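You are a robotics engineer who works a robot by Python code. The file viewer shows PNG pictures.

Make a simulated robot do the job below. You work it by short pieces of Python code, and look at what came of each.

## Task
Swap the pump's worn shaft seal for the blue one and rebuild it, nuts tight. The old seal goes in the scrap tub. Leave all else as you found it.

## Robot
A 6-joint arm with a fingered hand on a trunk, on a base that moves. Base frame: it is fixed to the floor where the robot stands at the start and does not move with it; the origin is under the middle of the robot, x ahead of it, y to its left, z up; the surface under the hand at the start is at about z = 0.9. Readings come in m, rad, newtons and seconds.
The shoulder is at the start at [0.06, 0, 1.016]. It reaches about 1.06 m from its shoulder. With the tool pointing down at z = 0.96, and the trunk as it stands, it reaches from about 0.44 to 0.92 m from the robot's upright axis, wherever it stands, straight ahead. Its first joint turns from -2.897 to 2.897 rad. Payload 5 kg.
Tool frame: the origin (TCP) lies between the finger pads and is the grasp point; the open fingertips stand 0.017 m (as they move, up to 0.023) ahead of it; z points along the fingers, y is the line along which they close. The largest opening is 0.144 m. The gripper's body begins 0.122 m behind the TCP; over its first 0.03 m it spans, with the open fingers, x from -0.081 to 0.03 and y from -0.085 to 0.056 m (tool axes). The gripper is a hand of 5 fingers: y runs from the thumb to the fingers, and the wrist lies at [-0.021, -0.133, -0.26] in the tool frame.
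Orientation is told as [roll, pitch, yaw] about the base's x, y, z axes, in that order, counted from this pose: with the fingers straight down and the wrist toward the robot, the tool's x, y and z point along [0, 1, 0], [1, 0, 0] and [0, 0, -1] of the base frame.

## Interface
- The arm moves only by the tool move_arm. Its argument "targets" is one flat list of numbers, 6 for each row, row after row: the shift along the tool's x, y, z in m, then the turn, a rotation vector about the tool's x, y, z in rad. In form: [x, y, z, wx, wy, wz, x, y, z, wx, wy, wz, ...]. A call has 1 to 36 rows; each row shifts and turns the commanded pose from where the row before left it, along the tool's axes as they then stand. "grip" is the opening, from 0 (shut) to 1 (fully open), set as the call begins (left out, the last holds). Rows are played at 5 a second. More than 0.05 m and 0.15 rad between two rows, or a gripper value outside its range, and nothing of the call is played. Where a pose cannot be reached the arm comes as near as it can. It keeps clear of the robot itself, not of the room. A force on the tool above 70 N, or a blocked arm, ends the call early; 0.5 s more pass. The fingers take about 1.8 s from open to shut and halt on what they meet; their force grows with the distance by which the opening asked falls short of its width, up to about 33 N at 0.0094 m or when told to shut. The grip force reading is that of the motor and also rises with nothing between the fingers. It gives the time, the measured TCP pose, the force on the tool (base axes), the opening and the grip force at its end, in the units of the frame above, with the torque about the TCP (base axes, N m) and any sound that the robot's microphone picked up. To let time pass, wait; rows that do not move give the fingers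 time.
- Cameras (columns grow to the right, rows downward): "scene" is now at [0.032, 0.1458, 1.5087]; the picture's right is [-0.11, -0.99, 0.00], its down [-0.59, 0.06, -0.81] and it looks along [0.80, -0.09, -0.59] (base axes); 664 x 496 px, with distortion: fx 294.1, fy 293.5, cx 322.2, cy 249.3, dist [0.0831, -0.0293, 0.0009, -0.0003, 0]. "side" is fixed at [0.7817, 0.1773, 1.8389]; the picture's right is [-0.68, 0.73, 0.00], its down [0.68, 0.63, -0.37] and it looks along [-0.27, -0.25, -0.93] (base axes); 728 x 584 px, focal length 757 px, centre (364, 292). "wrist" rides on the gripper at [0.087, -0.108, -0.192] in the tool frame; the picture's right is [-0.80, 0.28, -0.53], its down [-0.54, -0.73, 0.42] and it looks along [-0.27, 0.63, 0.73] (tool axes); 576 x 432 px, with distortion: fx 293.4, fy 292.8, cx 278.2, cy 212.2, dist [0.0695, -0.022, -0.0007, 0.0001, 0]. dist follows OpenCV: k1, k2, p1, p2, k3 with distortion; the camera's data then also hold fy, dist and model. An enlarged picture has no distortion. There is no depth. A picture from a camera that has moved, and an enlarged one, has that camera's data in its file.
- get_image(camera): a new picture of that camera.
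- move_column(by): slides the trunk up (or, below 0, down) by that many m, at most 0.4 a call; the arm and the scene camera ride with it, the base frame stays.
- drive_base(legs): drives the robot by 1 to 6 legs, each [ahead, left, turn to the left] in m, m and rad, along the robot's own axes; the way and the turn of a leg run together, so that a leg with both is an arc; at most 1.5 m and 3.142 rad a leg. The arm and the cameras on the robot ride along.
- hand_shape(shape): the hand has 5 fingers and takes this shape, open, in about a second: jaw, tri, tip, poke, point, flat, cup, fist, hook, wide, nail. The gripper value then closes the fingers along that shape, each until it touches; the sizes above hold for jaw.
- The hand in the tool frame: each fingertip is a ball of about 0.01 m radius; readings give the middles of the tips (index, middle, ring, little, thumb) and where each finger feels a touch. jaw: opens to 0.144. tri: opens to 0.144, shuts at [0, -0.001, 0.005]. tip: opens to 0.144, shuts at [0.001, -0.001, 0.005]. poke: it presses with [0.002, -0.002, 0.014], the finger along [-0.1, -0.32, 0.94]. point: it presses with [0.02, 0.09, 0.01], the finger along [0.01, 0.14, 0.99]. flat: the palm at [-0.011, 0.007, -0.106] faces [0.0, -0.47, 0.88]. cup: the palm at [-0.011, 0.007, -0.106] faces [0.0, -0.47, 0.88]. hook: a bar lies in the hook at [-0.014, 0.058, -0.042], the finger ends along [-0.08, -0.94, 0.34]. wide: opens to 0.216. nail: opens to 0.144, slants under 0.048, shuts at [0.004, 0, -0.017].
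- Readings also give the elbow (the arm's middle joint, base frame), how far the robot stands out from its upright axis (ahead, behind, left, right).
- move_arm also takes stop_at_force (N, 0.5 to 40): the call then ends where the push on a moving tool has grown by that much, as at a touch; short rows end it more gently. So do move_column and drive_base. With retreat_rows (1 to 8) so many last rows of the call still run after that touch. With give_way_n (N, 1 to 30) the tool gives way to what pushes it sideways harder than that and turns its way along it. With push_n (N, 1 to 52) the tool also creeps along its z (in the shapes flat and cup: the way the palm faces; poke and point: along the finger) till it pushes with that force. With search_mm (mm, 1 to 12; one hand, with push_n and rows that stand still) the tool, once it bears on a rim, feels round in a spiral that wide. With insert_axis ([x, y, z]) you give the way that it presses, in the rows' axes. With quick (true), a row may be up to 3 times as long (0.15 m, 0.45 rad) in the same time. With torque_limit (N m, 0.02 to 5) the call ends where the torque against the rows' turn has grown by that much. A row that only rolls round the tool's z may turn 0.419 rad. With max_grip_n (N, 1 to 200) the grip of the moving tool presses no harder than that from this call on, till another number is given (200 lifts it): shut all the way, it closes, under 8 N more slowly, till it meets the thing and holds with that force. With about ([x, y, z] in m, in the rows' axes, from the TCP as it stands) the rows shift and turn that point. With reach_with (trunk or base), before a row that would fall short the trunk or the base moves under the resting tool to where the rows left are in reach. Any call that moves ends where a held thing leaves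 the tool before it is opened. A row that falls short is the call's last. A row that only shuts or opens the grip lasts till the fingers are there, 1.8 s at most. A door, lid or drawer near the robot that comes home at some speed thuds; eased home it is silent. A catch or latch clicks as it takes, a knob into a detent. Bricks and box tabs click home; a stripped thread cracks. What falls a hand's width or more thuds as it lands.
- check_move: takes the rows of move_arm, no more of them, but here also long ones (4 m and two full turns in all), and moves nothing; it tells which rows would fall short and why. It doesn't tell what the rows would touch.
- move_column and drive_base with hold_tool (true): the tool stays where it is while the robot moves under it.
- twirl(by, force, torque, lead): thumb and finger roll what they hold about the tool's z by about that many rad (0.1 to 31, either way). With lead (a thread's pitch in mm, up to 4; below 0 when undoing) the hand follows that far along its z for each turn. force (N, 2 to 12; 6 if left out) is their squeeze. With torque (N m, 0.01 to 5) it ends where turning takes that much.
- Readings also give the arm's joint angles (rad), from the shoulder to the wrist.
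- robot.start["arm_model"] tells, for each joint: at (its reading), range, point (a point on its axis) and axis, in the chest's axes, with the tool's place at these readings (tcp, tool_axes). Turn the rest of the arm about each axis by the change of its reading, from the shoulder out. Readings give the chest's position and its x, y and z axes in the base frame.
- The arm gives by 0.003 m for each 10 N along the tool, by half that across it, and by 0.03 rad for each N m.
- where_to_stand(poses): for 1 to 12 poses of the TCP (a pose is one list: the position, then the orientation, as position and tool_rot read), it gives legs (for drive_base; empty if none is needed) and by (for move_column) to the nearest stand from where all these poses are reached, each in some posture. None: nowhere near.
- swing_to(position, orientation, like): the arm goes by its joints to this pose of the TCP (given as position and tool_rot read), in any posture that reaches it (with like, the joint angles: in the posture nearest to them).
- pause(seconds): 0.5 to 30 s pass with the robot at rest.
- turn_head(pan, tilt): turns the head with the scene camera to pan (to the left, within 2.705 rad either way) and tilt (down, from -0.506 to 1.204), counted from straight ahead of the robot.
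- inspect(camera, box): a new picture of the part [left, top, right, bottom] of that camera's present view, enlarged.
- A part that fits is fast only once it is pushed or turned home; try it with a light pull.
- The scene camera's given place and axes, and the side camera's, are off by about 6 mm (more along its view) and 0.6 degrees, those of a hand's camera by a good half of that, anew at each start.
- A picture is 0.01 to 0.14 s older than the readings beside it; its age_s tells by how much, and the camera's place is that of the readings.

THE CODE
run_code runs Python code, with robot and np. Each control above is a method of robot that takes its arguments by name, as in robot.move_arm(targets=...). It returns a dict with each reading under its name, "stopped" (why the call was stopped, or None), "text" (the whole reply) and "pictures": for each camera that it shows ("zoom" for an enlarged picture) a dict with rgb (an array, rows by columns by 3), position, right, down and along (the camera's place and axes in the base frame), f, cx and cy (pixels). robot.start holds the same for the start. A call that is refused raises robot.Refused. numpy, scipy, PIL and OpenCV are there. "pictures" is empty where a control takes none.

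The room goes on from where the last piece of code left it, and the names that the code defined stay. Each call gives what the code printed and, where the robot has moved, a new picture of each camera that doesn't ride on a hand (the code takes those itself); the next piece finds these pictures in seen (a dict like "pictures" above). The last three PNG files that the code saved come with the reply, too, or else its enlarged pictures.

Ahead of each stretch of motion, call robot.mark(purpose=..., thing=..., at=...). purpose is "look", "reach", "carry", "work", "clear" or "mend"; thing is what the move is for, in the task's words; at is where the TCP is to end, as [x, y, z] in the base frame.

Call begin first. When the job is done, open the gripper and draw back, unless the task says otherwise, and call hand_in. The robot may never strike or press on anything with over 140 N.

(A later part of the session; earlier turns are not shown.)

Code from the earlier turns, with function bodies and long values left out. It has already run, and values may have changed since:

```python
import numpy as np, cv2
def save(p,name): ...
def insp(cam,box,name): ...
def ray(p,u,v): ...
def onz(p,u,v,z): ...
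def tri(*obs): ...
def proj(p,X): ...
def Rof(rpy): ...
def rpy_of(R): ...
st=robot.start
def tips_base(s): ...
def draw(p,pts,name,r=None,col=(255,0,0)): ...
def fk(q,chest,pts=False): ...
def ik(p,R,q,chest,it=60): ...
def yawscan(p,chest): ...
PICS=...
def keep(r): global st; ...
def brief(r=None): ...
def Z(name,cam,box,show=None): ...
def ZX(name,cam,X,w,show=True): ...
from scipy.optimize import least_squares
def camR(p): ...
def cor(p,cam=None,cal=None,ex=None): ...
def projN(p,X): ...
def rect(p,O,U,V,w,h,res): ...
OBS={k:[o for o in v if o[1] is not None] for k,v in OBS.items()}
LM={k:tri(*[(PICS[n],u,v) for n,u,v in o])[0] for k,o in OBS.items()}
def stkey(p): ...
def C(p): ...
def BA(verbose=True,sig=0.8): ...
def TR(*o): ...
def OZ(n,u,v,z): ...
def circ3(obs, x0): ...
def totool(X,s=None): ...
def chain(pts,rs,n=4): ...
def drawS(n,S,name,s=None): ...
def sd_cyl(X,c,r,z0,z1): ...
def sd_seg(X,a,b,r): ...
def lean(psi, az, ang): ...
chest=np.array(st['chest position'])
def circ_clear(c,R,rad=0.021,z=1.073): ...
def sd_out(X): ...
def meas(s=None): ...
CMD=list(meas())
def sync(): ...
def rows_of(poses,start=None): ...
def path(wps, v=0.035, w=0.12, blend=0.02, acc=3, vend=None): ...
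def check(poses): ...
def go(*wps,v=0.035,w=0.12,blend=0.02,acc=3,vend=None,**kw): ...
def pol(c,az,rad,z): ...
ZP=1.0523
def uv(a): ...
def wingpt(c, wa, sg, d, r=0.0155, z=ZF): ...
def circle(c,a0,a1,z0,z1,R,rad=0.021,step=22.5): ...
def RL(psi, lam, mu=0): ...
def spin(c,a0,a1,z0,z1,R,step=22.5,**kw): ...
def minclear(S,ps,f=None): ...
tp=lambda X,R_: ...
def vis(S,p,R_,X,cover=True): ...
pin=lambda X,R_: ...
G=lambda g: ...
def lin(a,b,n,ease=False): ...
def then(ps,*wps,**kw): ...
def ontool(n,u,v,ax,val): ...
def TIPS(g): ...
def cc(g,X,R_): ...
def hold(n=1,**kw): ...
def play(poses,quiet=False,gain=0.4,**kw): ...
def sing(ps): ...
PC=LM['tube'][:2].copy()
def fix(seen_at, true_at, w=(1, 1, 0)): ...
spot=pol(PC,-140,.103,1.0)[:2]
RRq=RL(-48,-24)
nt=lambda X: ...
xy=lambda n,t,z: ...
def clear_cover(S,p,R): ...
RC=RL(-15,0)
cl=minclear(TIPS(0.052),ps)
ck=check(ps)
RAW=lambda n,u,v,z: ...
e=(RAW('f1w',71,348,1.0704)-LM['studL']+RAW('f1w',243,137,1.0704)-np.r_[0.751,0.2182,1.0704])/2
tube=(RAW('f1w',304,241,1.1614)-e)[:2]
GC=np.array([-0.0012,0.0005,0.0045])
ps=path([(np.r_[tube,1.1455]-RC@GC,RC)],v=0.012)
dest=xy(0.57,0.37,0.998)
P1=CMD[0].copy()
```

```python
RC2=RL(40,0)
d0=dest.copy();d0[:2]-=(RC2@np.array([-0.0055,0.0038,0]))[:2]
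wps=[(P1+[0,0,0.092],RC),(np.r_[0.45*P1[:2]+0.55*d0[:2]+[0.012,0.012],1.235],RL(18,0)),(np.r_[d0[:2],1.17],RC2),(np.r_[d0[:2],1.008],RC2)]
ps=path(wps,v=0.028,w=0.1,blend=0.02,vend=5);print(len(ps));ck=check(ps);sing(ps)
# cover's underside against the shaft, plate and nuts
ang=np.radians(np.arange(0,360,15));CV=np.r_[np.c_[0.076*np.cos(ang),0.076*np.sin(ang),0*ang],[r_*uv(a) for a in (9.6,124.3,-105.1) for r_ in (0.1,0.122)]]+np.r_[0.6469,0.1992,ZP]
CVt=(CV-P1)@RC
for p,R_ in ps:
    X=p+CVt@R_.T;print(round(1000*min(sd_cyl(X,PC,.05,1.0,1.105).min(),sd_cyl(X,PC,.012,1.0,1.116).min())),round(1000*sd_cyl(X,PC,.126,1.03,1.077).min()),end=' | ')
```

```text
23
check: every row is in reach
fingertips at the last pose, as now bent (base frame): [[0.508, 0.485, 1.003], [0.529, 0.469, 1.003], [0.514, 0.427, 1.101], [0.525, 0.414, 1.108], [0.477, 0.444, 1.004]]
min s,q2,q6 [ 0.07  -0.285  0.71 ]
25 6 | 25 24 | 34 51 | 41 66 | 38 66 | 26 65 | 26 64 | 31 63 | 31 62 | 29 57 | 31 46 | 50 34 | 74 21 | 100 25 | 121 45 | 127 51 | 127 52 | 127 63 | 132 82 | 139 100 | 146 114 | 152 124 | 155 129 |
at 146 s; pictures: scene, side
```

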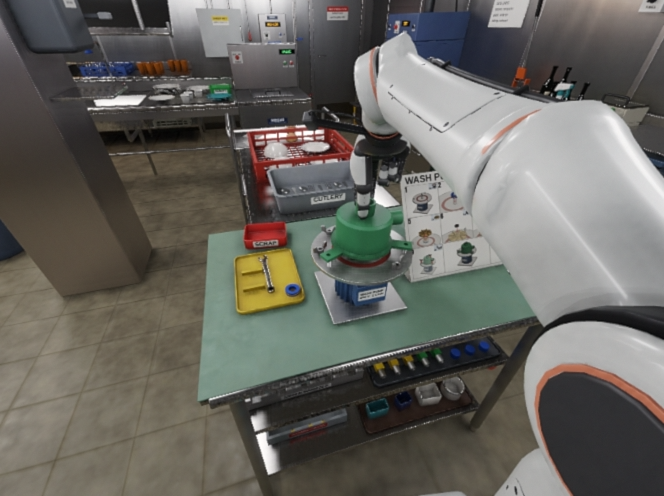

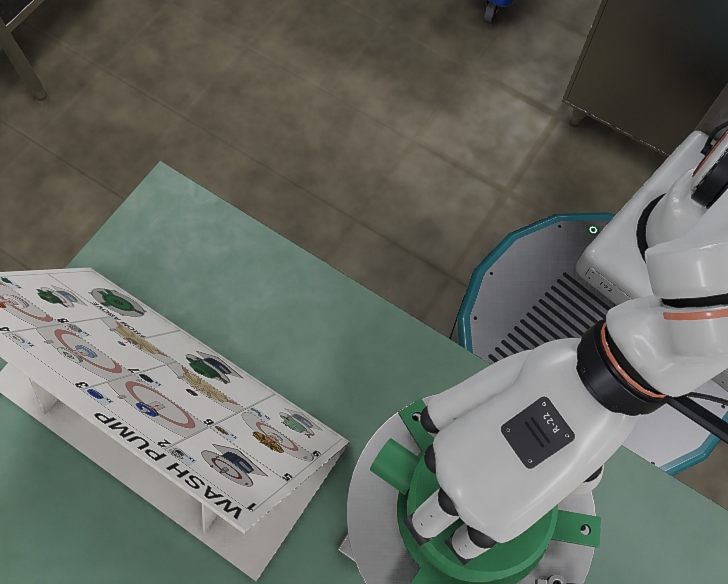

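```python
play(ps)
r=go((np.r_[d0[:2],0.992],RC2),v=0.0025,acc=1,stop_at_force=5)
Z('g1w','wrist',[0,60,480,420],True)
Z('g1d','side',[340,380,620,584],True)
```

```text
t 151.4 pos [0.4943 0.4588 1.0099] rpy [ 0.1 -0.1 40.2] F [0.3, 0.1, -3.8] T [0.02, 0.03, -0.04] gap 0.0343 gf 24.8 stop None
   off mm [-1.2 -1.1  1.9] deg [ 0.08 -0.01  0.16]
    touch: [[0.0075, 0.0204, 0.0046], [-0.013, 0.0244, 0.0041], -, -, [0.0006, -0.0154, 0.0037]]
t 153.2 pos [0.4958 0.459  0.9982] rpy [-0.1 -0.2 40.2] F [-0.1, 0.1, -3.1] T [-0.01, -0.01, 0.01] gap 0.0343 gf 25.1 stop stopped in row 7: the force on the tool changed by as much as was asked; the commanded pose now lies on the row's line, as far along as the tool got
   off mm [ 0.3 -0.9  6.2] deg [ 0.07 -0.17  0.16]
    touch: [[0.0078, 0.0206, 0.005], [-0.0129, 0.0243, 0.0055], -, -, [-0.0005, -0.015, 0.0034]]
at 153 s; pictures: scene, side, g1w.png, g1d.png
```

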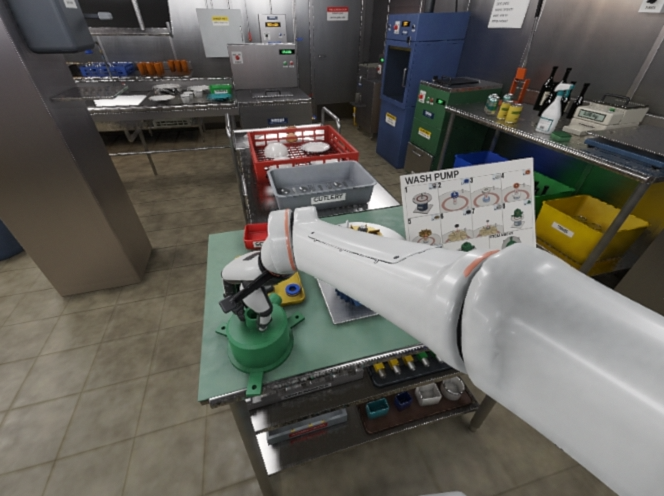

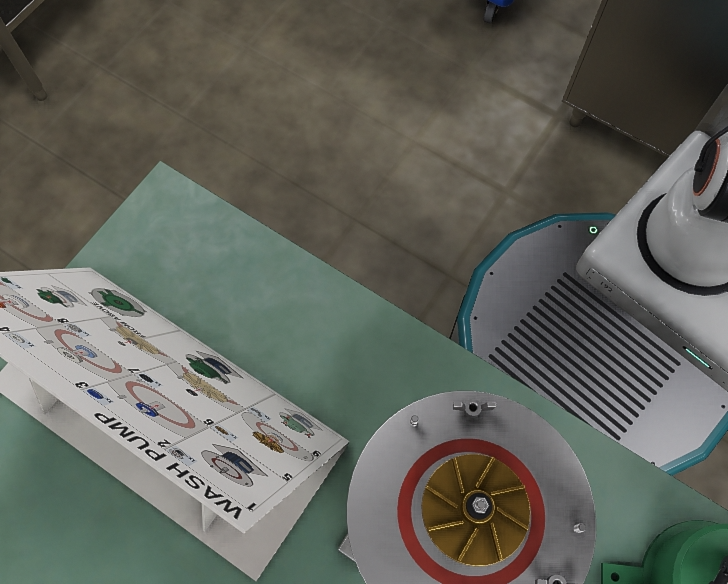

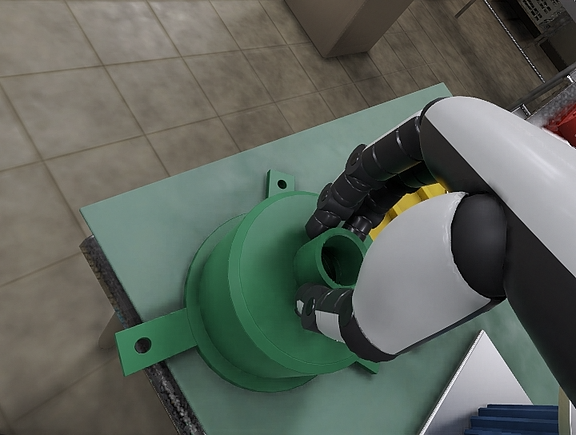

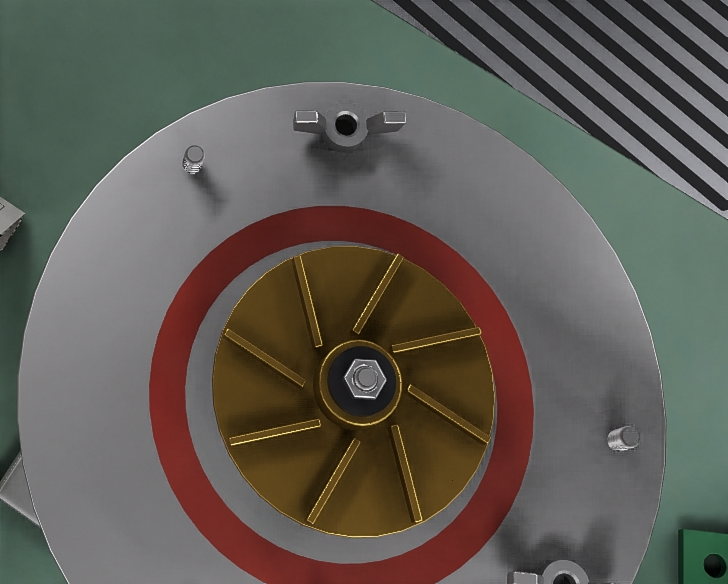

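```python
COVER=dict(p=CMD[0].copy(),R=RC2)
Z('g1z','side',[435,470,525,542],True)
robot.mark(purpose='clear',thing='pump cover',at=list(CMD[0]+[0,0,0.05]))
hold(1,grip=G(0.06))
RH=RL(0,0)
ps=path([(CMD[0]+[0,0,0.055],RC2),(np.r_[0.56,0.35,1.14],RL(20,0)),(np.r_[PC,1.16],RH)],v=0.035,blend=0.025)
def clear_pump(S,p,R,top=1.116):
    X=p+S[:,:3]@R.T
    d=np.minimum.reduce([sd_cyl(X,PC,.126,1.038,1.077),sd_cyl(X,PC,.055,1.05,1.10),sd_cyl(X,PC,.016,1.05,top),sd_cyl(X,PC,.075,0.9,1.04)])
    return d-S[:,3]
cl=minclear(TIPS(0.06),ps,clear_pump);print(cl);ck=check(ps)
if cl>5 and 'every row' in ck['text']:
    robot.mark(purpose='reach',thing='impeller hex nut',at=list(np.r_[PC,1.11]))
    play(ps);keep(robot.hand_shape(shape='nail'));print(st['fingertips'])
    ZX('h1w','wrist',np.r_[PC,1.10],100);ZX('h1s','scene',np.r_[PC,1.09],60)
```

```text
t 154.9 pos [0.4965 0.4583 0.9968] rpy [-0.1 -0.2 40.2] F [0.0, 0.5, -0.3] T [-0.02, -0.03, -0.01] gap 0.0616 gf 0.1 stop None
   off mm [ 1.  -1.6 -1.4] deg [ 0.07 -0.17  0.16]
    mean force: [0.15, 0.3, -0.37]
30.8
check: every row is in reach
fingertips at the last pose, as now bent (base frame): [[0.687, 0.212, 1.156], [0.687, 0.186, 1.156], [0.637, 0.164, 1.24], [0.636, 0.147, 1.251], [0.606, 0.199, 1.156]]
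t 158.1 pos [0.6454 0.1987 1.1592] rpy [0.  0.  0.2] F [-0.8, -0.5, 0.9] T [0.02, -0.01, 0.0] gap 0.0616 gf 0.1 stop None
   off mm [-1.  -1.8 -0.8] deg [0.   0.   0.17]
[[0.0002, 0.0813, 0.0036], [-0.0137, -0.0054, -0.0627], [-0.0355, -0.0099, -0.0788], [-0.0505, -0.0124, -0.0874], [0.0007, -0.0818, 0.0025]]
at 159 s; pictures: scene, side, g1z.png, h1w.png, h1s.png
```

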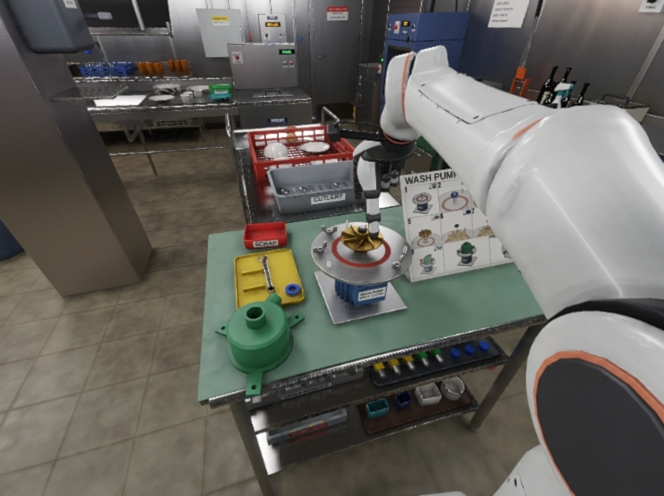

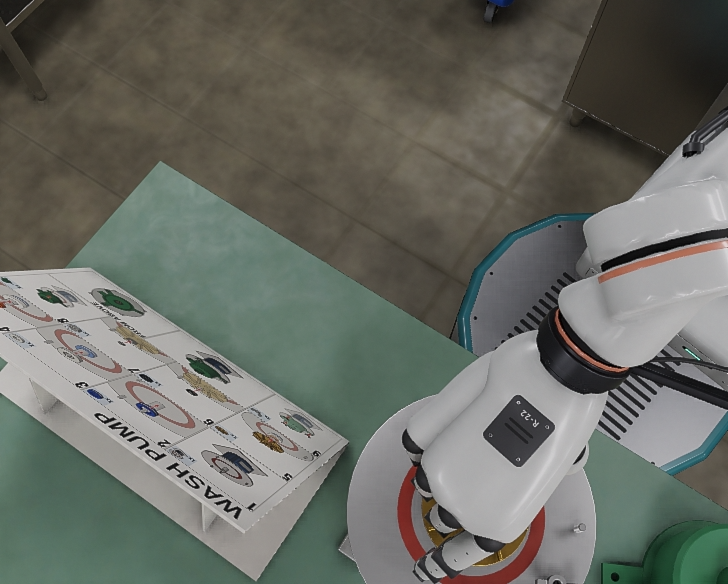

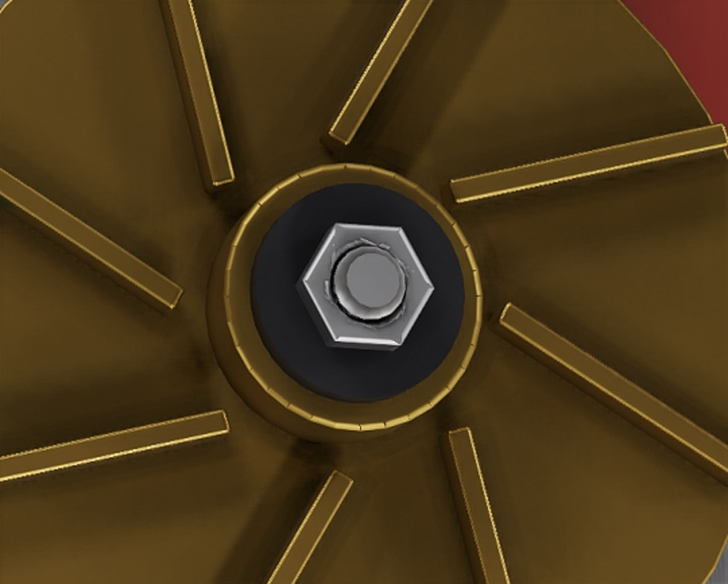

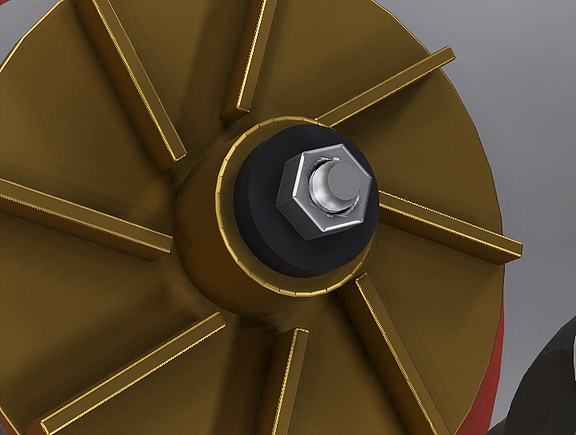

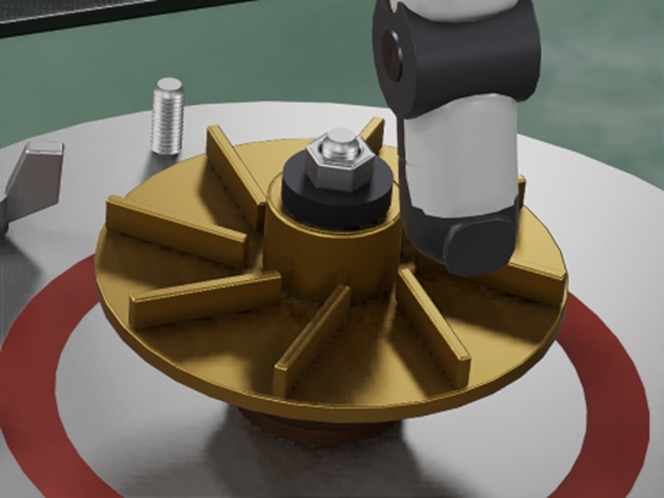

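```python
OBS['shaft']=[('g1z',373,279),('h1s',341,135),('h1w',343,182)]
OBS['studF']+=[('h1s',169,83)]
OBS['vane1']=[('h1s',137,302),('h1w',50,427)]
OBS.pop('vane1')
OBS['vaneA']=[('g1z',343,478),('h1s',257,205)]
OBS.pop('vaneA')
BA(False)
print('shaft',LM['shaft'],'F',LM['studF'],'R',LM['studR'],'L',LM['studL'])
SH=LM['shaft'][:2].copy()
def onaxis(n,u,v,c=None):
    c=SH if c is None else c
    o,d=ray(C(n),u,v);t=(c-o[:2])@d[:2]/(d[:2]@d[:2]);X=o+t*d;return X[2],np.linalg.norm(X[:2]-c)
def ringfit(n,pts,z0,c=None):
    c=SH if c is None else c
    s=least_squares(lambda x:[np.hypot(*(OZ(n,u,v,x[0])[:2]-c))-x[1] for u,v in pts],[z0,0.015],x_scale=.001);return s.x
print('nut top',ringfit('h1s',[(307,148),(325,134),(358,137),(375,154),(356,170),(319,166)],1.11))
print('nut low corners',[OZ('h1s',317,187,z)[:2]-SH for z in (1.102,1.104,1.106)])
print('washer top',ringfit('h1s',[(283,172),(393,176),(337,206),(300,196),(380,196)],1.105))
print('washer low',ringfit('h1s',[(281,195),(392,198),(335,228)],1.10))
print('hub top',ringfit('h1s',[(267,198),(335,236),(400,205),(290,226)],1.10))
print('hub low',ringfit('h1s',[(263,262),(330,302),(398,268)],1.08))
print('disc top',ringfit('h1s',[(96,262),(330,408),(567,280),(170,368),(500,372)],1.08))
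print('disc low',ringfit('h1s',[(96,272),(330,420),(566,292)],1.08))
hx=np.array([OZ('g1z',u,v,1.111) for u,v in [(336,223),(401,226),(433,288),(398,345),(333,341),(302,281)]]);hc=hx.mean(0)
print(hc,np.linalg.norm((hx-hc)[:,:2],axis=1),np.degrees(np.arctan2(hx[:,1]-hc[1],hx[:,0]-hc[0])))
```

```text
shaft [0.6474 0.2005 1.1206] F [0.7515 0.2182 1.0712] R [0.6191 0.0983 1.0703] L [0.587  0.2881 1.0703]
nut top [1.1163 0.0075]
nut low corners [array([0.0083, 0.0023]), array([0.0053, 0.003 ]), array([0.0024, 0.0038])]
washer top [1.1102 0.0118]
washer low [1.1047 0.012 ]
hub top [1.104  0.0144]
hub low [1.0871 0.0148]
disc top [1.086  0.0516]
disc low [1.0831 0.0517]
[0.6465 0.2007 1.111 ] [0.0075 0.0078 0.0076 0.0075 0.0077 0.0075] [-111.5816 -170.3287  129.6613   68.0458    9.1325  -49.2865]
at 159 s; pictures: none, as the robot has not moved
```

```python
SH=np.array([0.6474,0.2006])
RH=RL(-20.6,0)
NL=np.array([0.003,0,0])
ps=lin(CMD,(np.r_[SH,1.135]-RH@NL,RH),8,True)
play(ps,grip=G(0.023));print(st['fingertips'])
ZX('h2w','wrist',np.r_[PC,1.125],130);ZX('h2s','scene',np.r_[PC,1.135],70)
draw(C('h2w'),tips_base(st)[[0,4]],'a.png',0.01)
```

```text
t 163.4 pos [0.6482 0.1969 1.1351] rpy [  0.1  -0.1 -20.5] F [-0.2, 0.2, -0.5] T [-0.02, 0.02, -0.02] gap 0.0288 gf 0.9 stop None
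   off mm [ 1.9 -0.9  0.1] deg [ 0.07 -0.15  0.15]
[[0.0038, 0.0232, -0.0165], [-0.0129, -0.0056, -0.0666], [-0.0355, -0.0099, -0.0788], [-0.0505, -0.0124, -0.0874], [0.003, -0.025, -0.0176]]
at 163 s; pictures: scene, side, h2w.png, h2s.png, a.png
```

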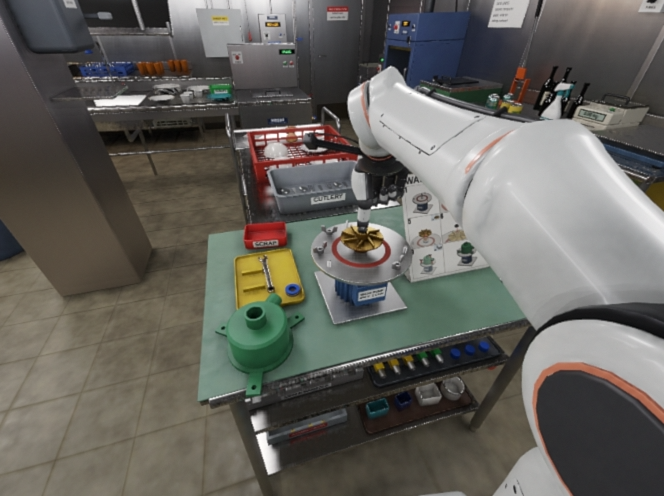

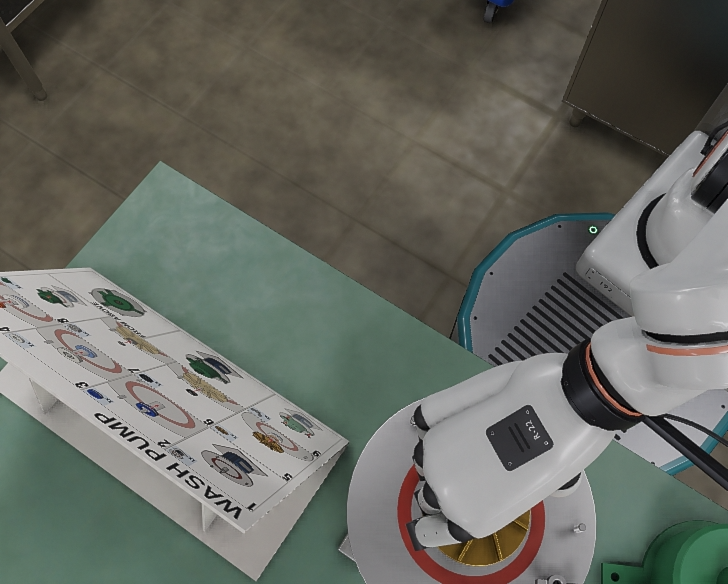

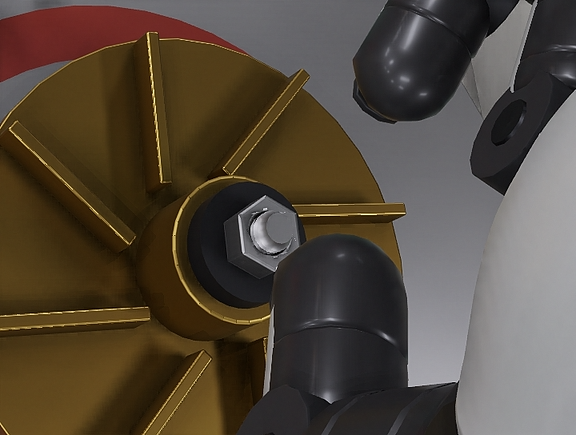

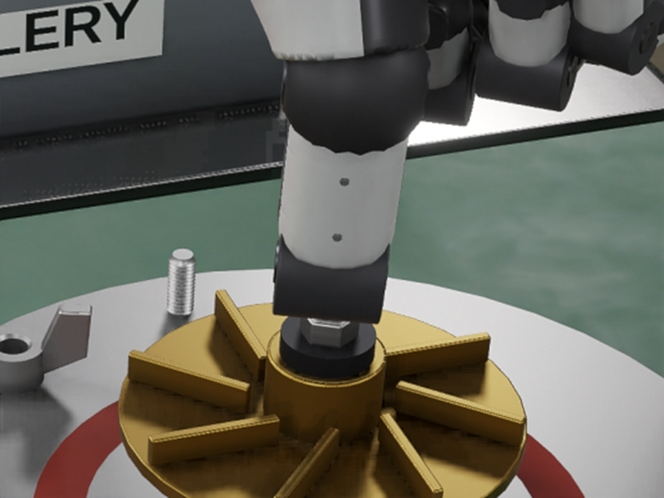

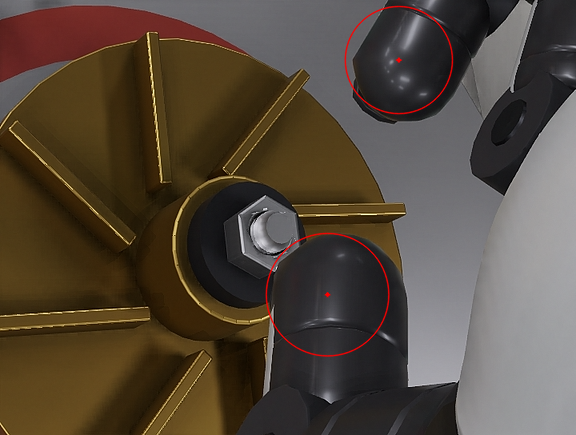

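```python
X=RAW('h2w',279,229,1.1206);print(X-np.r_[SH,1.1206], meas()[0]-CMD[0])
Z('h2z','wrist',[255,215,335,275],True)
NL=np.array([0.0034,-0.0009,0])
fix(X,np.r_[SH,1.1206])
go((np.r_[SH,1.113]-RH@NL,RH),v=0.01,grip=G(0.017),gain=0);print(st['fingertips'])
r=go((np.r_[SH,1.098]-RH@NL,RH),v=0.0015,acc=1,stop_at_force=2.5);print(st['fingertips'])
ZX('h3w','wrist',np.r_[SH,1.115],96);ZX('h3s','scene',np.r_[SH,1.115],50)
```

```text
[-0.0015 -0.0008  0.    ] [ 0.0016 -0.0008  0.0001]
fix mm [3.1 0.  0. ]
t 164.7 pos [0.6446 0.1963 1.1129] rpy [  0.2   0.  -20.5] F [0.7, -0.6, -0.3] T [0.01, 0.03, 0.01] gap 0.0158 gf 0.0 stop None
   off mm [-2.4 -0.8 -0.1] deg [ 0.21 -0.08  0.15]
[[0.0036, 0.0187, -0.0156], [-0.0119, -0.0051, -0.0668], [-0.0347, -0.0104, -0.0784], [-0.052, -0.012, -0.0877], [0.0031, -0.0196, -0.0177]]
t 167.2 pos [0.6451 0.1961 1.103 ] rpy [  0.1  -0.1 -20.5] F [0.7, 0.0, 1.6] T [0.0, -0.01, 0.0] gap 0.017 gf 0.1 stop stopped in row 10: the force on the tool changed by as much as was asked; the commanded pose now lies on the row's line, as far along as the tool got
   off mm [-1.9 -1.   5. ] deg [ 0.07 -0.15  0.15]
    touch: [[0.0029, 0.0127, -0.0053], -, -, -, -]
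[[0.0037, 0.0198, -0.016], [-0.0125, -0.0042, -0.0669], [-0.0347, -0.0104, -0.0784], [-0.0512, -0.0117, -0.0884], [0.0029, -0.0203, -0.0172]]
at 167 s; pictures: scene, side, h2z.png, h3w.png, h3s.png
```

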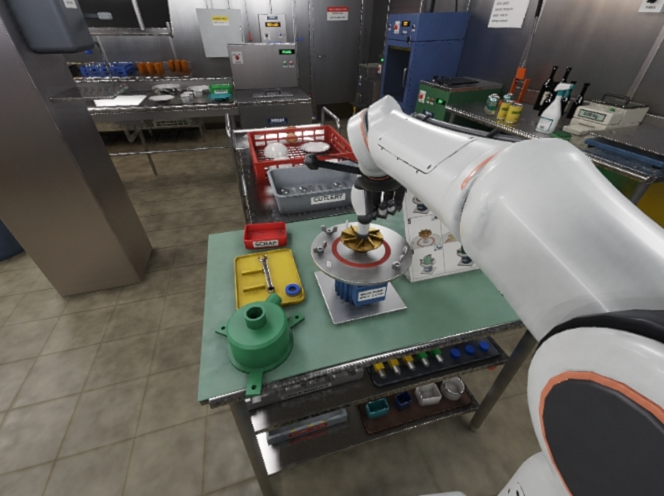

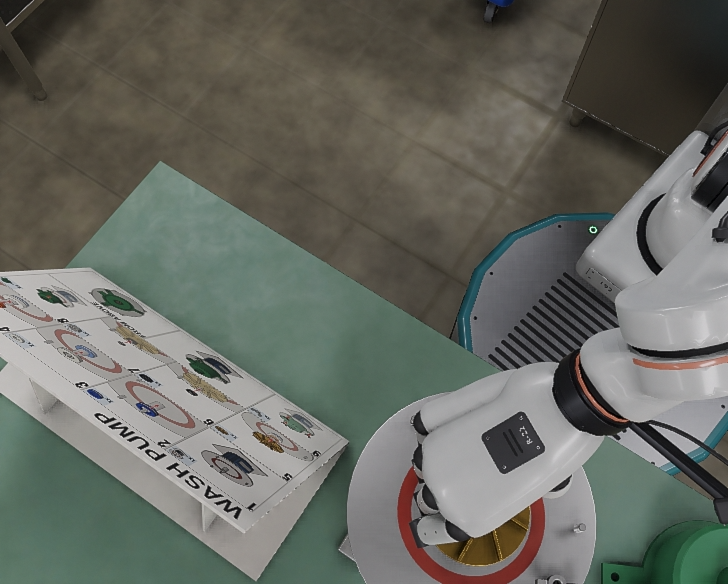

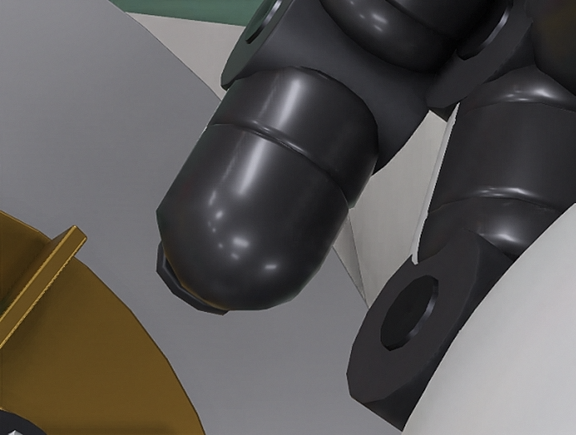

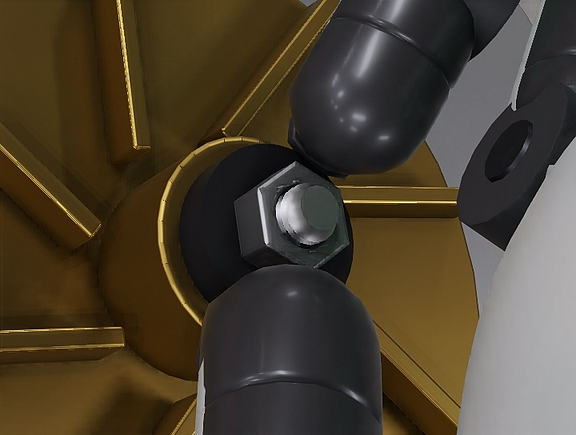

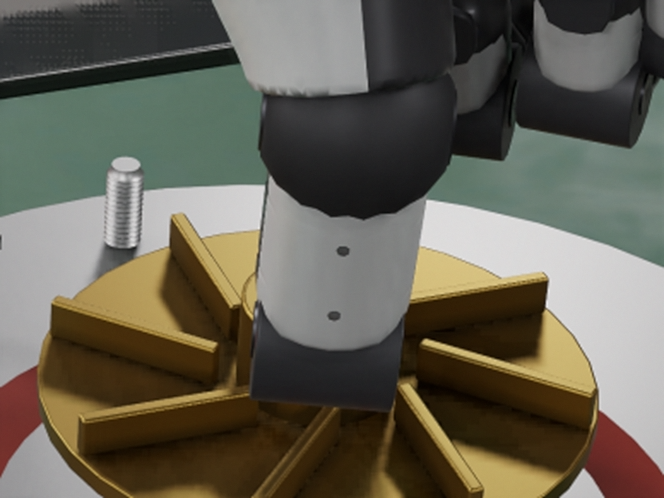

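```python
play([(CMD[0]+[0,0,0.0003],RH)],grip=0,max_grip_n=12);print(st['fingertips'])
hold(2);print(st['fingertips'])
ZX('h4w','wrist',np.r_[SH,1.115],96)
```

```text
t 168.4 pos [0.6447 0.1966 1.1019] rpy [  0.1   0.  -20.5] F [0.8, 0.1, -0.1] T [0.01, 0.0, 0.02] gap 0.0132 gf 11.8 stop None
   off mm [-2.3 -0.5 -1.4] deg [ 0.11 -0.04  0.15]
    touch: [[0.0022, 0.0118, -0.0058], -, -, -, [0.0042, -0.0097, -0.0067]]
[[0.0035, 0.0187, -0.0152], [-0.0118, -0.0058, -0.0752], [-0.0351, -0.0101, -0.0852], [-0.05, -0.0109, -0.0939], [0.0035, -0.0185, -0.0179]]
t 169.2 pos [0.6446 0.1966 1.102 ] rpy [  0.1   0.  -20.5] F [1.4, -2.1, -0.8] T [-0.01, 0.01, 0.02] gap 0.0127 gf 12.0 stop None
   off mm [-2.4 -0.5 -1.3] deg [ 0.11 -0.04  0.15]
    mean force: [1.7, -1.49, -0.01] | touch: [[0.0027, 0.0118, -0.0061], -, -, -, [0.0047, -0.0101, -0.0077]]
[[0.0035, 0.0187, -0.0152], [-0.0114, -0.0035, -0.0832], [-0.036, -0.0074, -0.0923], [-0.0502, -0.0087, -0.1], [0.0035, -0.0185, -0.0179]]
at 169 s; pictures: scene, side, h4w.png
```

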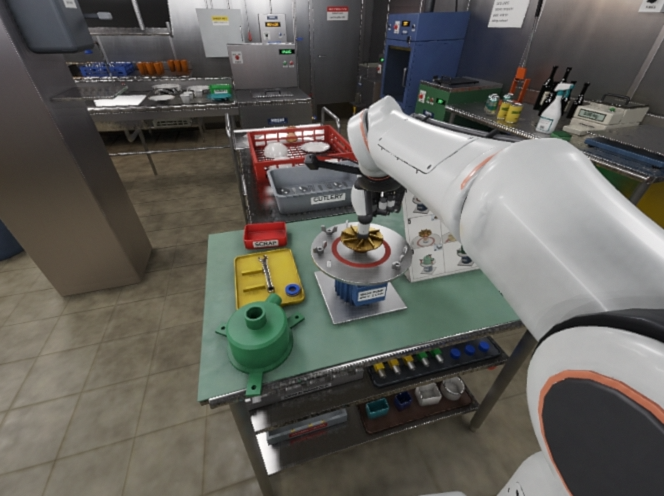

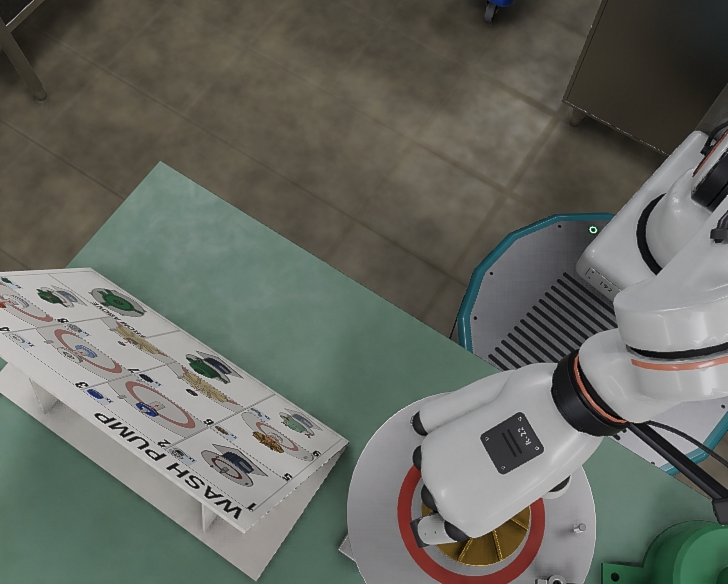

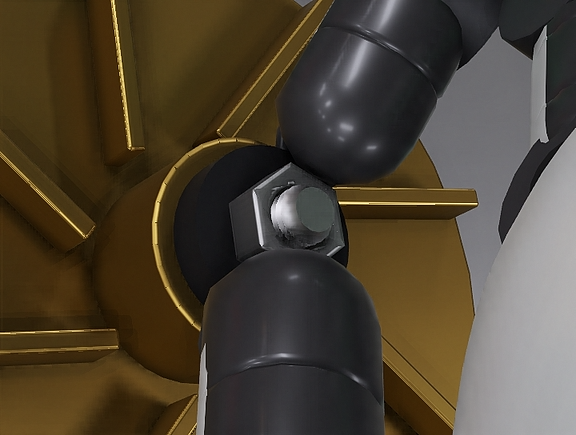

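```python
play([(CMD[0]+[0,0,0.0012],RH),(CMD[0]+[0,0,0.0024],RH),(CMD[0]+[0,0,0.0024],RH),(CMD[0]+[0,0,0.0024],RH)],grip=0,max_grip_n=6);print(st['fingertips'])
ZX('h4w','wrist',np.r_[SH,1.115],96)
```

```text
t 170.6 pos [0.6448 0.1963 1.1054] rpy [  0.1  -0.1 -20.5] F [0.2, -0.9, -0.9] T [0.03, 0.0, 0.03] gap 0.0095 gf 6.1 stop None
   off mm [-2.2 -0.8 -0.3] deg [ 0.07 -0.15  0.15]
    mean force: [1.28, -0.41, -0.38] | touch: [[0.0028, 0.0068, -0.0091], -, -, -, [0.0019, -0.0057, -0.0086]]
[[0.0044, 0.0145, -0.0172], [-0.0121, -0.0025, -0.083], [-0.0356, -0.0065, -0.093], [-0.0516, -0.0078, -0.0999], [0.0041, -0.0148, -0.0197]]
at 171 s; pictures: scene, side, h4w.png
```

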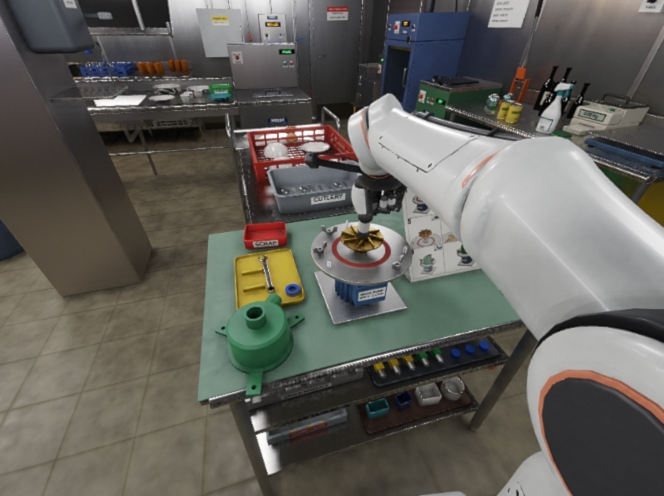

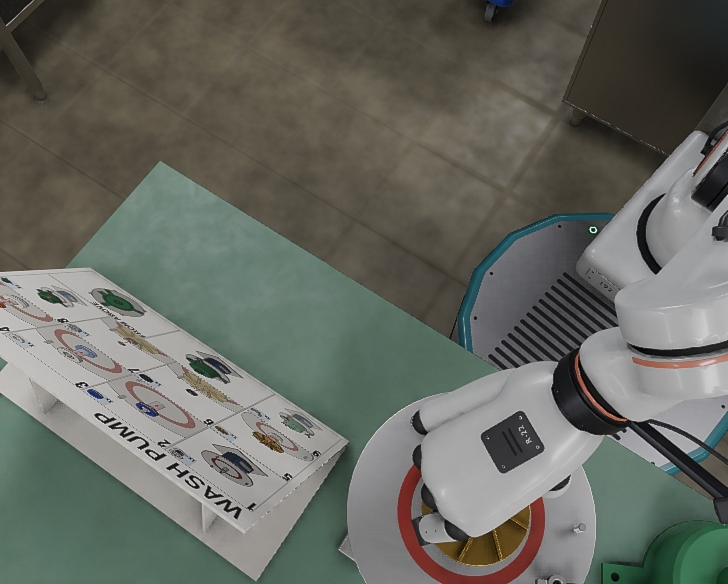

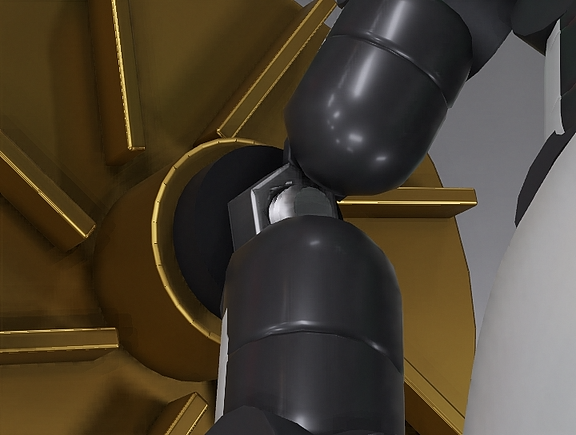

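```python
NL=np.array([0.0030,0.0004,0])
ax=CMD[0]+RH@NL;print(ax)
robot.mark(purpose='work',thing='impeller hex nut',at=list(CMD[0]))
z=CMD[0][2]-0.0012
play([(np.r_[ax[:2],z]-RH@NL,RH)]*3,max_grip_n=33);print(st['fingertips'])
ps=[(np.r_[ax[:2],z]-RL(-20.6+a,0)@NL,RL(-20.6+a,0)) for a in np.arange(3,25,3)]
r=play(ps,torque_limit=0.5);print(st['fingertips'])
ZX('h5w','wrist',np.r_[SH,1.115],96)
```

```text
[0.6485 0.1998 1.1057]
t 171.7 pos [0.645  0.1965 1.1059] rpy [  0.2  -0.2 -20.5] F [1.4, -1.6, 3.5] T [0.01, 0.0, -0.04] gap 0.0072 gf 20.0 stop None
   off mm [-2.  -0.6  1.4] deg [ 0.13 -0.29  0.15]
    mean force: [1.2, -1.8, 2.84] | touch: [[0.0023, 0.0059, -0.0076], -, -, -, [0.0022, -0.006, -0.0075]]
[[0.0045, 0.0138, -0.0159], [-0.0114, -0.0048, -0.0776], [-0.0362, -0.0084, -0.088], [-0.052, -0.0111, -0.0954], [0.0025, -0.0136, -0.0179]]
t 173.6 pos [0.6466 0.195  1.1064] rpy [-0.3 -0.2  3.2] F [1.5, -0.7, 4.5] T [0.01, -0.02, -0.06] gap 0.0047 gf 32.6 stop None
   off mm [-1.7 -1.7  1.9] deg [-0.28 -0.19 -0.25]
    touch: [[0.0044, 0.0069, -0.0074], -, -, -, [0.0021, -0.0057, -0.0068]]
[[0.0045, 0.0138, -0.0159], [-0.0117, -0.0028, -0.0825], [-0.0361, -0.0059, -0.0915], [-0.0518, -0.0085, -0.1004], [0.0025, -0.0136, -0.0179]]
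at 174 s; pictures: scene, side, h5w.png
```

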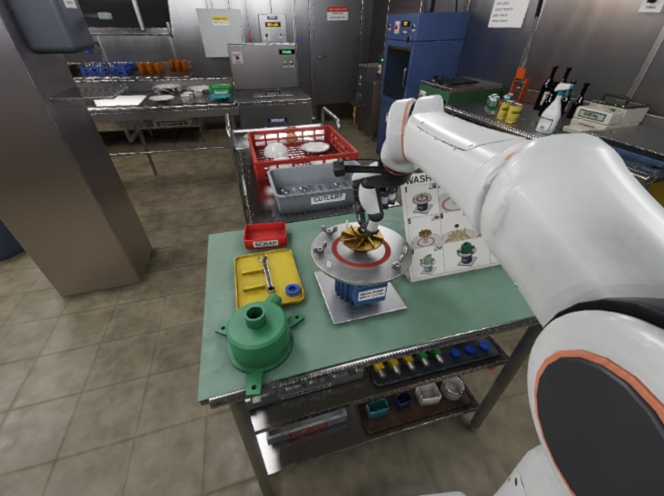

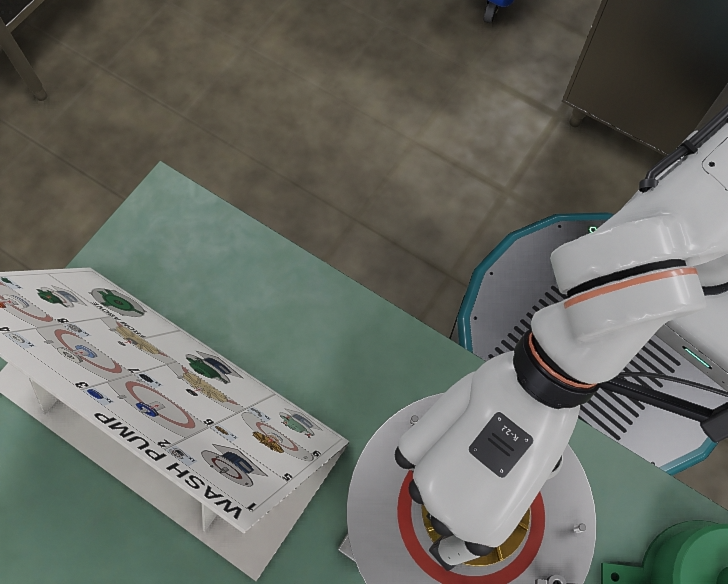

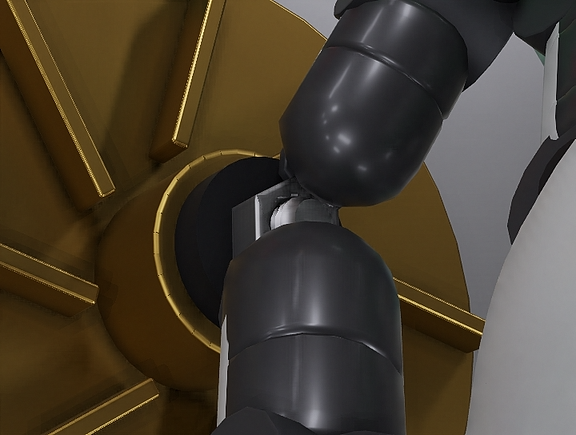

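```python
def az_of(n,a,b,z):
    A=RAW(n,*a,z);B=RAW(n,*b,z);return round(float(np.degrees(np.arctan2(*(B-A)[1::-1]))),1)
print('before',az_of('h4w',(253,189),(290,165),1.1165),az_of('h4w',(253,189),(260,232),1.1165))
print('after',az_of('h5w',(256,197),(288,182),1.1165),az_of('h5w',(256,197),(257,238),1.1165))
ZX('h5z','wrist',np.r_[SH,1.115],48);ZX('h5s','scene',np.r_[SH,1.112],30)
```

```text
before -52.6 -169.0
after -35.4 -154.4
at 174 s; pictures: h5z.png, h5s.png
```

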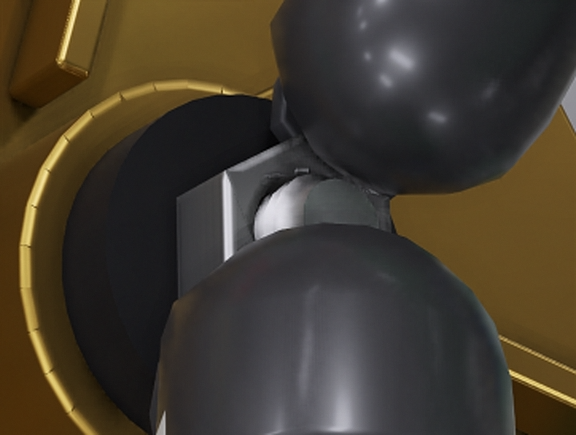

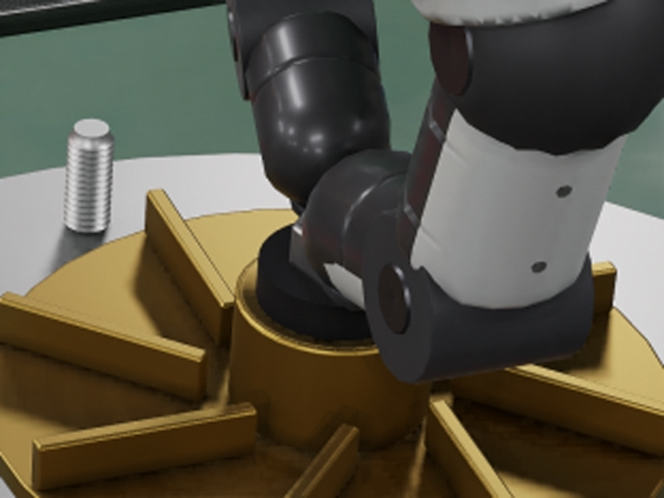

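```python
print('vane',RAW('h1w',179,158,1.094),RAW('h5w',182,145,1.094),RAW('h4w',140,149,1.094),RAW('h5w',108,193,1.094))
play([(CMD[0]+[0,0,0.0008],CMD[1])],max_grip_n=8)
r=keep(robot.twirl(by=-3.14,force=8,lead=-1.25));print(r['text'])
ZX('h6z','wrist',np.r_[SH,1.115],48)
```

```text
vane [0.649  0.2201 1.094 ] [0.6604 0.2119 1.094 ] [0.6615 0.2124 1.094 ] [0.6472 0.2187 1.094 ]
t 174.3 pos [0.6469 0.1948 1.1063] rpy [-0.2 -0.2  3.2] F [1.9, -0.3, 2.1] T [0.07, 0.02, 0.01] gap 0.0057 gf 11.1 stop None
   off mm [-1.4 -1.9  1. ] deg [-0.22 -0.18 -0.25]
    touch: [[0.0063, 0.0066, -0.0085], -, -, -, [0.0023, -0.0058, -0.0063]]
time: 195.7
position: [0.6482, 0.2007, 1.1086]
tool_rot: [0.0, 0.004, 1.109]
ft_force: [0.1, -0.2, 0.7]
mean force: [-0.1, 0.45, -0.26]
ft_torque: [0.02, 0.0, 0.02]
finger_gap: 0.0145
grasp_force: 0.1
shape: nail
fingertips: [[0.0041, 0.0179, -0.0155], [-0.0117, -0.0053, -0.0679], [-0.0355, -0.0102, -0.0792], [-0.0517, -0.0107, -0.0878], [0.0029, -0.0178, -0.0183]]
joint angles: [0.246, 0.22, 0.0, 1.403, 0.129, 1.677, -1.937]
elbow: [0.2057, 0.1749, 1.3514]
trunk travel left (down, up): [-0.425, 0.165]
robot x, y, heading: [0.0362, 0.2047, 0.004]
stands out: [0.707, 0.319, 0.319, 0.319]
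chest position: [0.0359, 0.201, 1.0162]
chest axes: [[1.0, 0.0, -0.001], [0.0, 1.0, -0.0002], [0.001, 0.0002, 1.0]]
head pan, tilt: [-0.099, 0.658]
fingers rolled: -3.142
strokes: 2
at 196 s; pictures: scene, side, h6z.png
```

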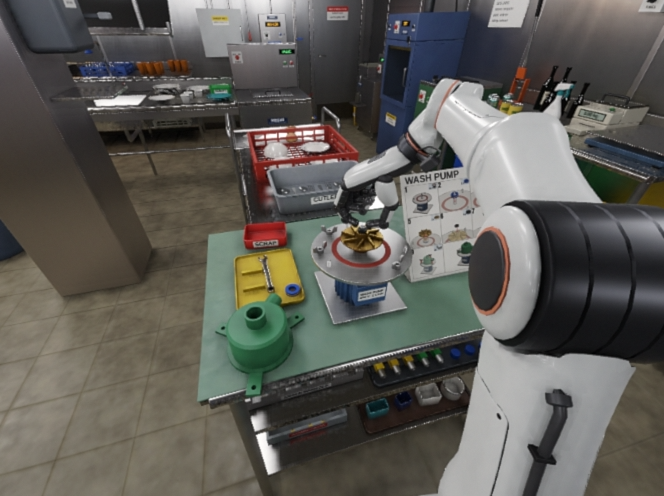

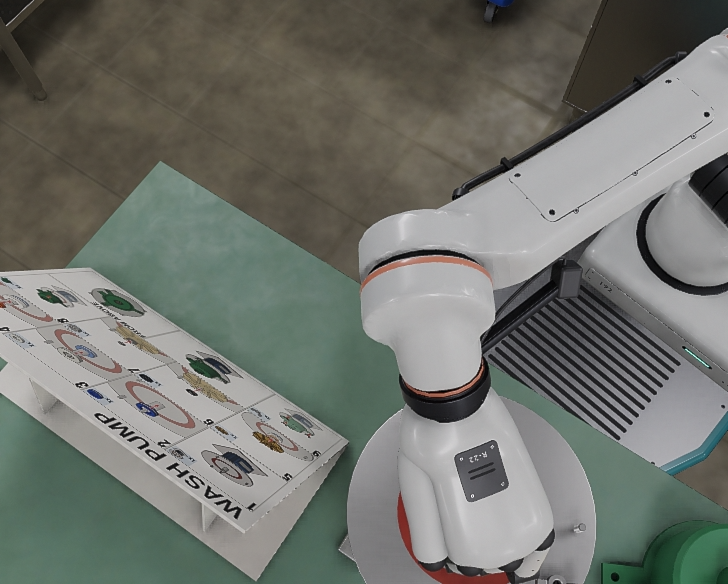

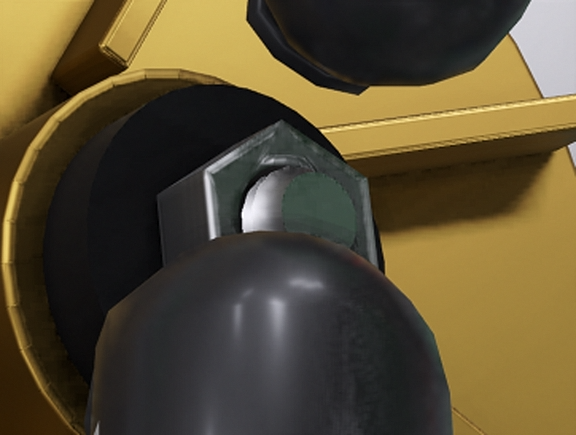

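```python
sync()
print(az_of('h6z',(207,169),(283,121),1.117),az_of('h6z',(283,121),(368,178),1.117),az_of('h6z',(207,169),(215,238),1.117))
X=RAW('h6z',321,207,1.1206);print(X-np.r_[SH,1.1206],totool(X))
ZX('h6s','scene',np.r_[SH,1.112],30)
o=yawscan(np.r_[SH,1.108],chest);print(min(o),max(o))
for a in (-100,-90,-80,-60,90,100,110,120):
    if a in o: print(a,o[a][0],round(o[a][1],3))
for a,b in ((63,-100),(63,125)):
    ps=[(np.r_[SH,1.108]-RL(x,0)@NL,RL(x,0)) for x in np.linspace(a,b,22)[1:]];print(np.linspace(a,b,22)[1:].round());check(ps)
```

```text
30.1 -28.6 -88.2
[-0.0008 -0.0007  0.    ] [ 0.0011 -0.0015 -0.012 ]
-120 110
-100 [-0.2383  0.3593  0.      1.2229 -1.424   2.2704  1.0923] 0.071
-90 [-0.2455  0.2851  0.      1.324  -1.3344  2.0808  1.0846] 0.083
-80 [-0.2455  0.2131  0.      1.4178 -1.2561  1.9037  1.0511] 0.093
-60 [-0.2201  0.0811  0.      1.5788 -1.0988  1.5711  0.9152] 0.106
90 [ 0.2282  0.4212  0.      1.1351 -0.1006  2.1309 -2.4804] 0.082
100 [ 0.2106  0.4977  0.      1.0227 -0.2448  2.331  -2.7157] 0.069
110 [ 0.1886  0.575   0.      0.9048 -0.4458  2.5689 -3.0004] 0.05
[  55.   47.   40.   32.   24.   16.    9.    1.   -7.  -15.  -22.  -30.  -38.  -46.  -53.  -61.  -69.  -77.  -84.  -92. -100.]
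check: every row is in reach
fingertips at the last pose, as now bent (base frame): [[0.645, 0.183, 1.124], [0.633, 0.209, 1.176], [0.611, 0.218, 1.187], [0.594, 0.221, 1.196], [0.65, 0.219, 1.126]]
[ 66.  69.  72.  75.  78.  81.  84.  87.  90.  93.  95.  98. 101. 104. 107. 110. 113. 116. 119. 122. 125.]
check: every row is in reach
fingertips at the last pose, as now bent (base frame): [[0.635, 0.215, 1.124], [0.661, 0.206, 1.176], [0.683, 0.215, 1.187], [0.697, 0.224, 1.196], [0.657, 0.187, 1.126]]
at 196 s; pictures: scene, side, h6s.png
```

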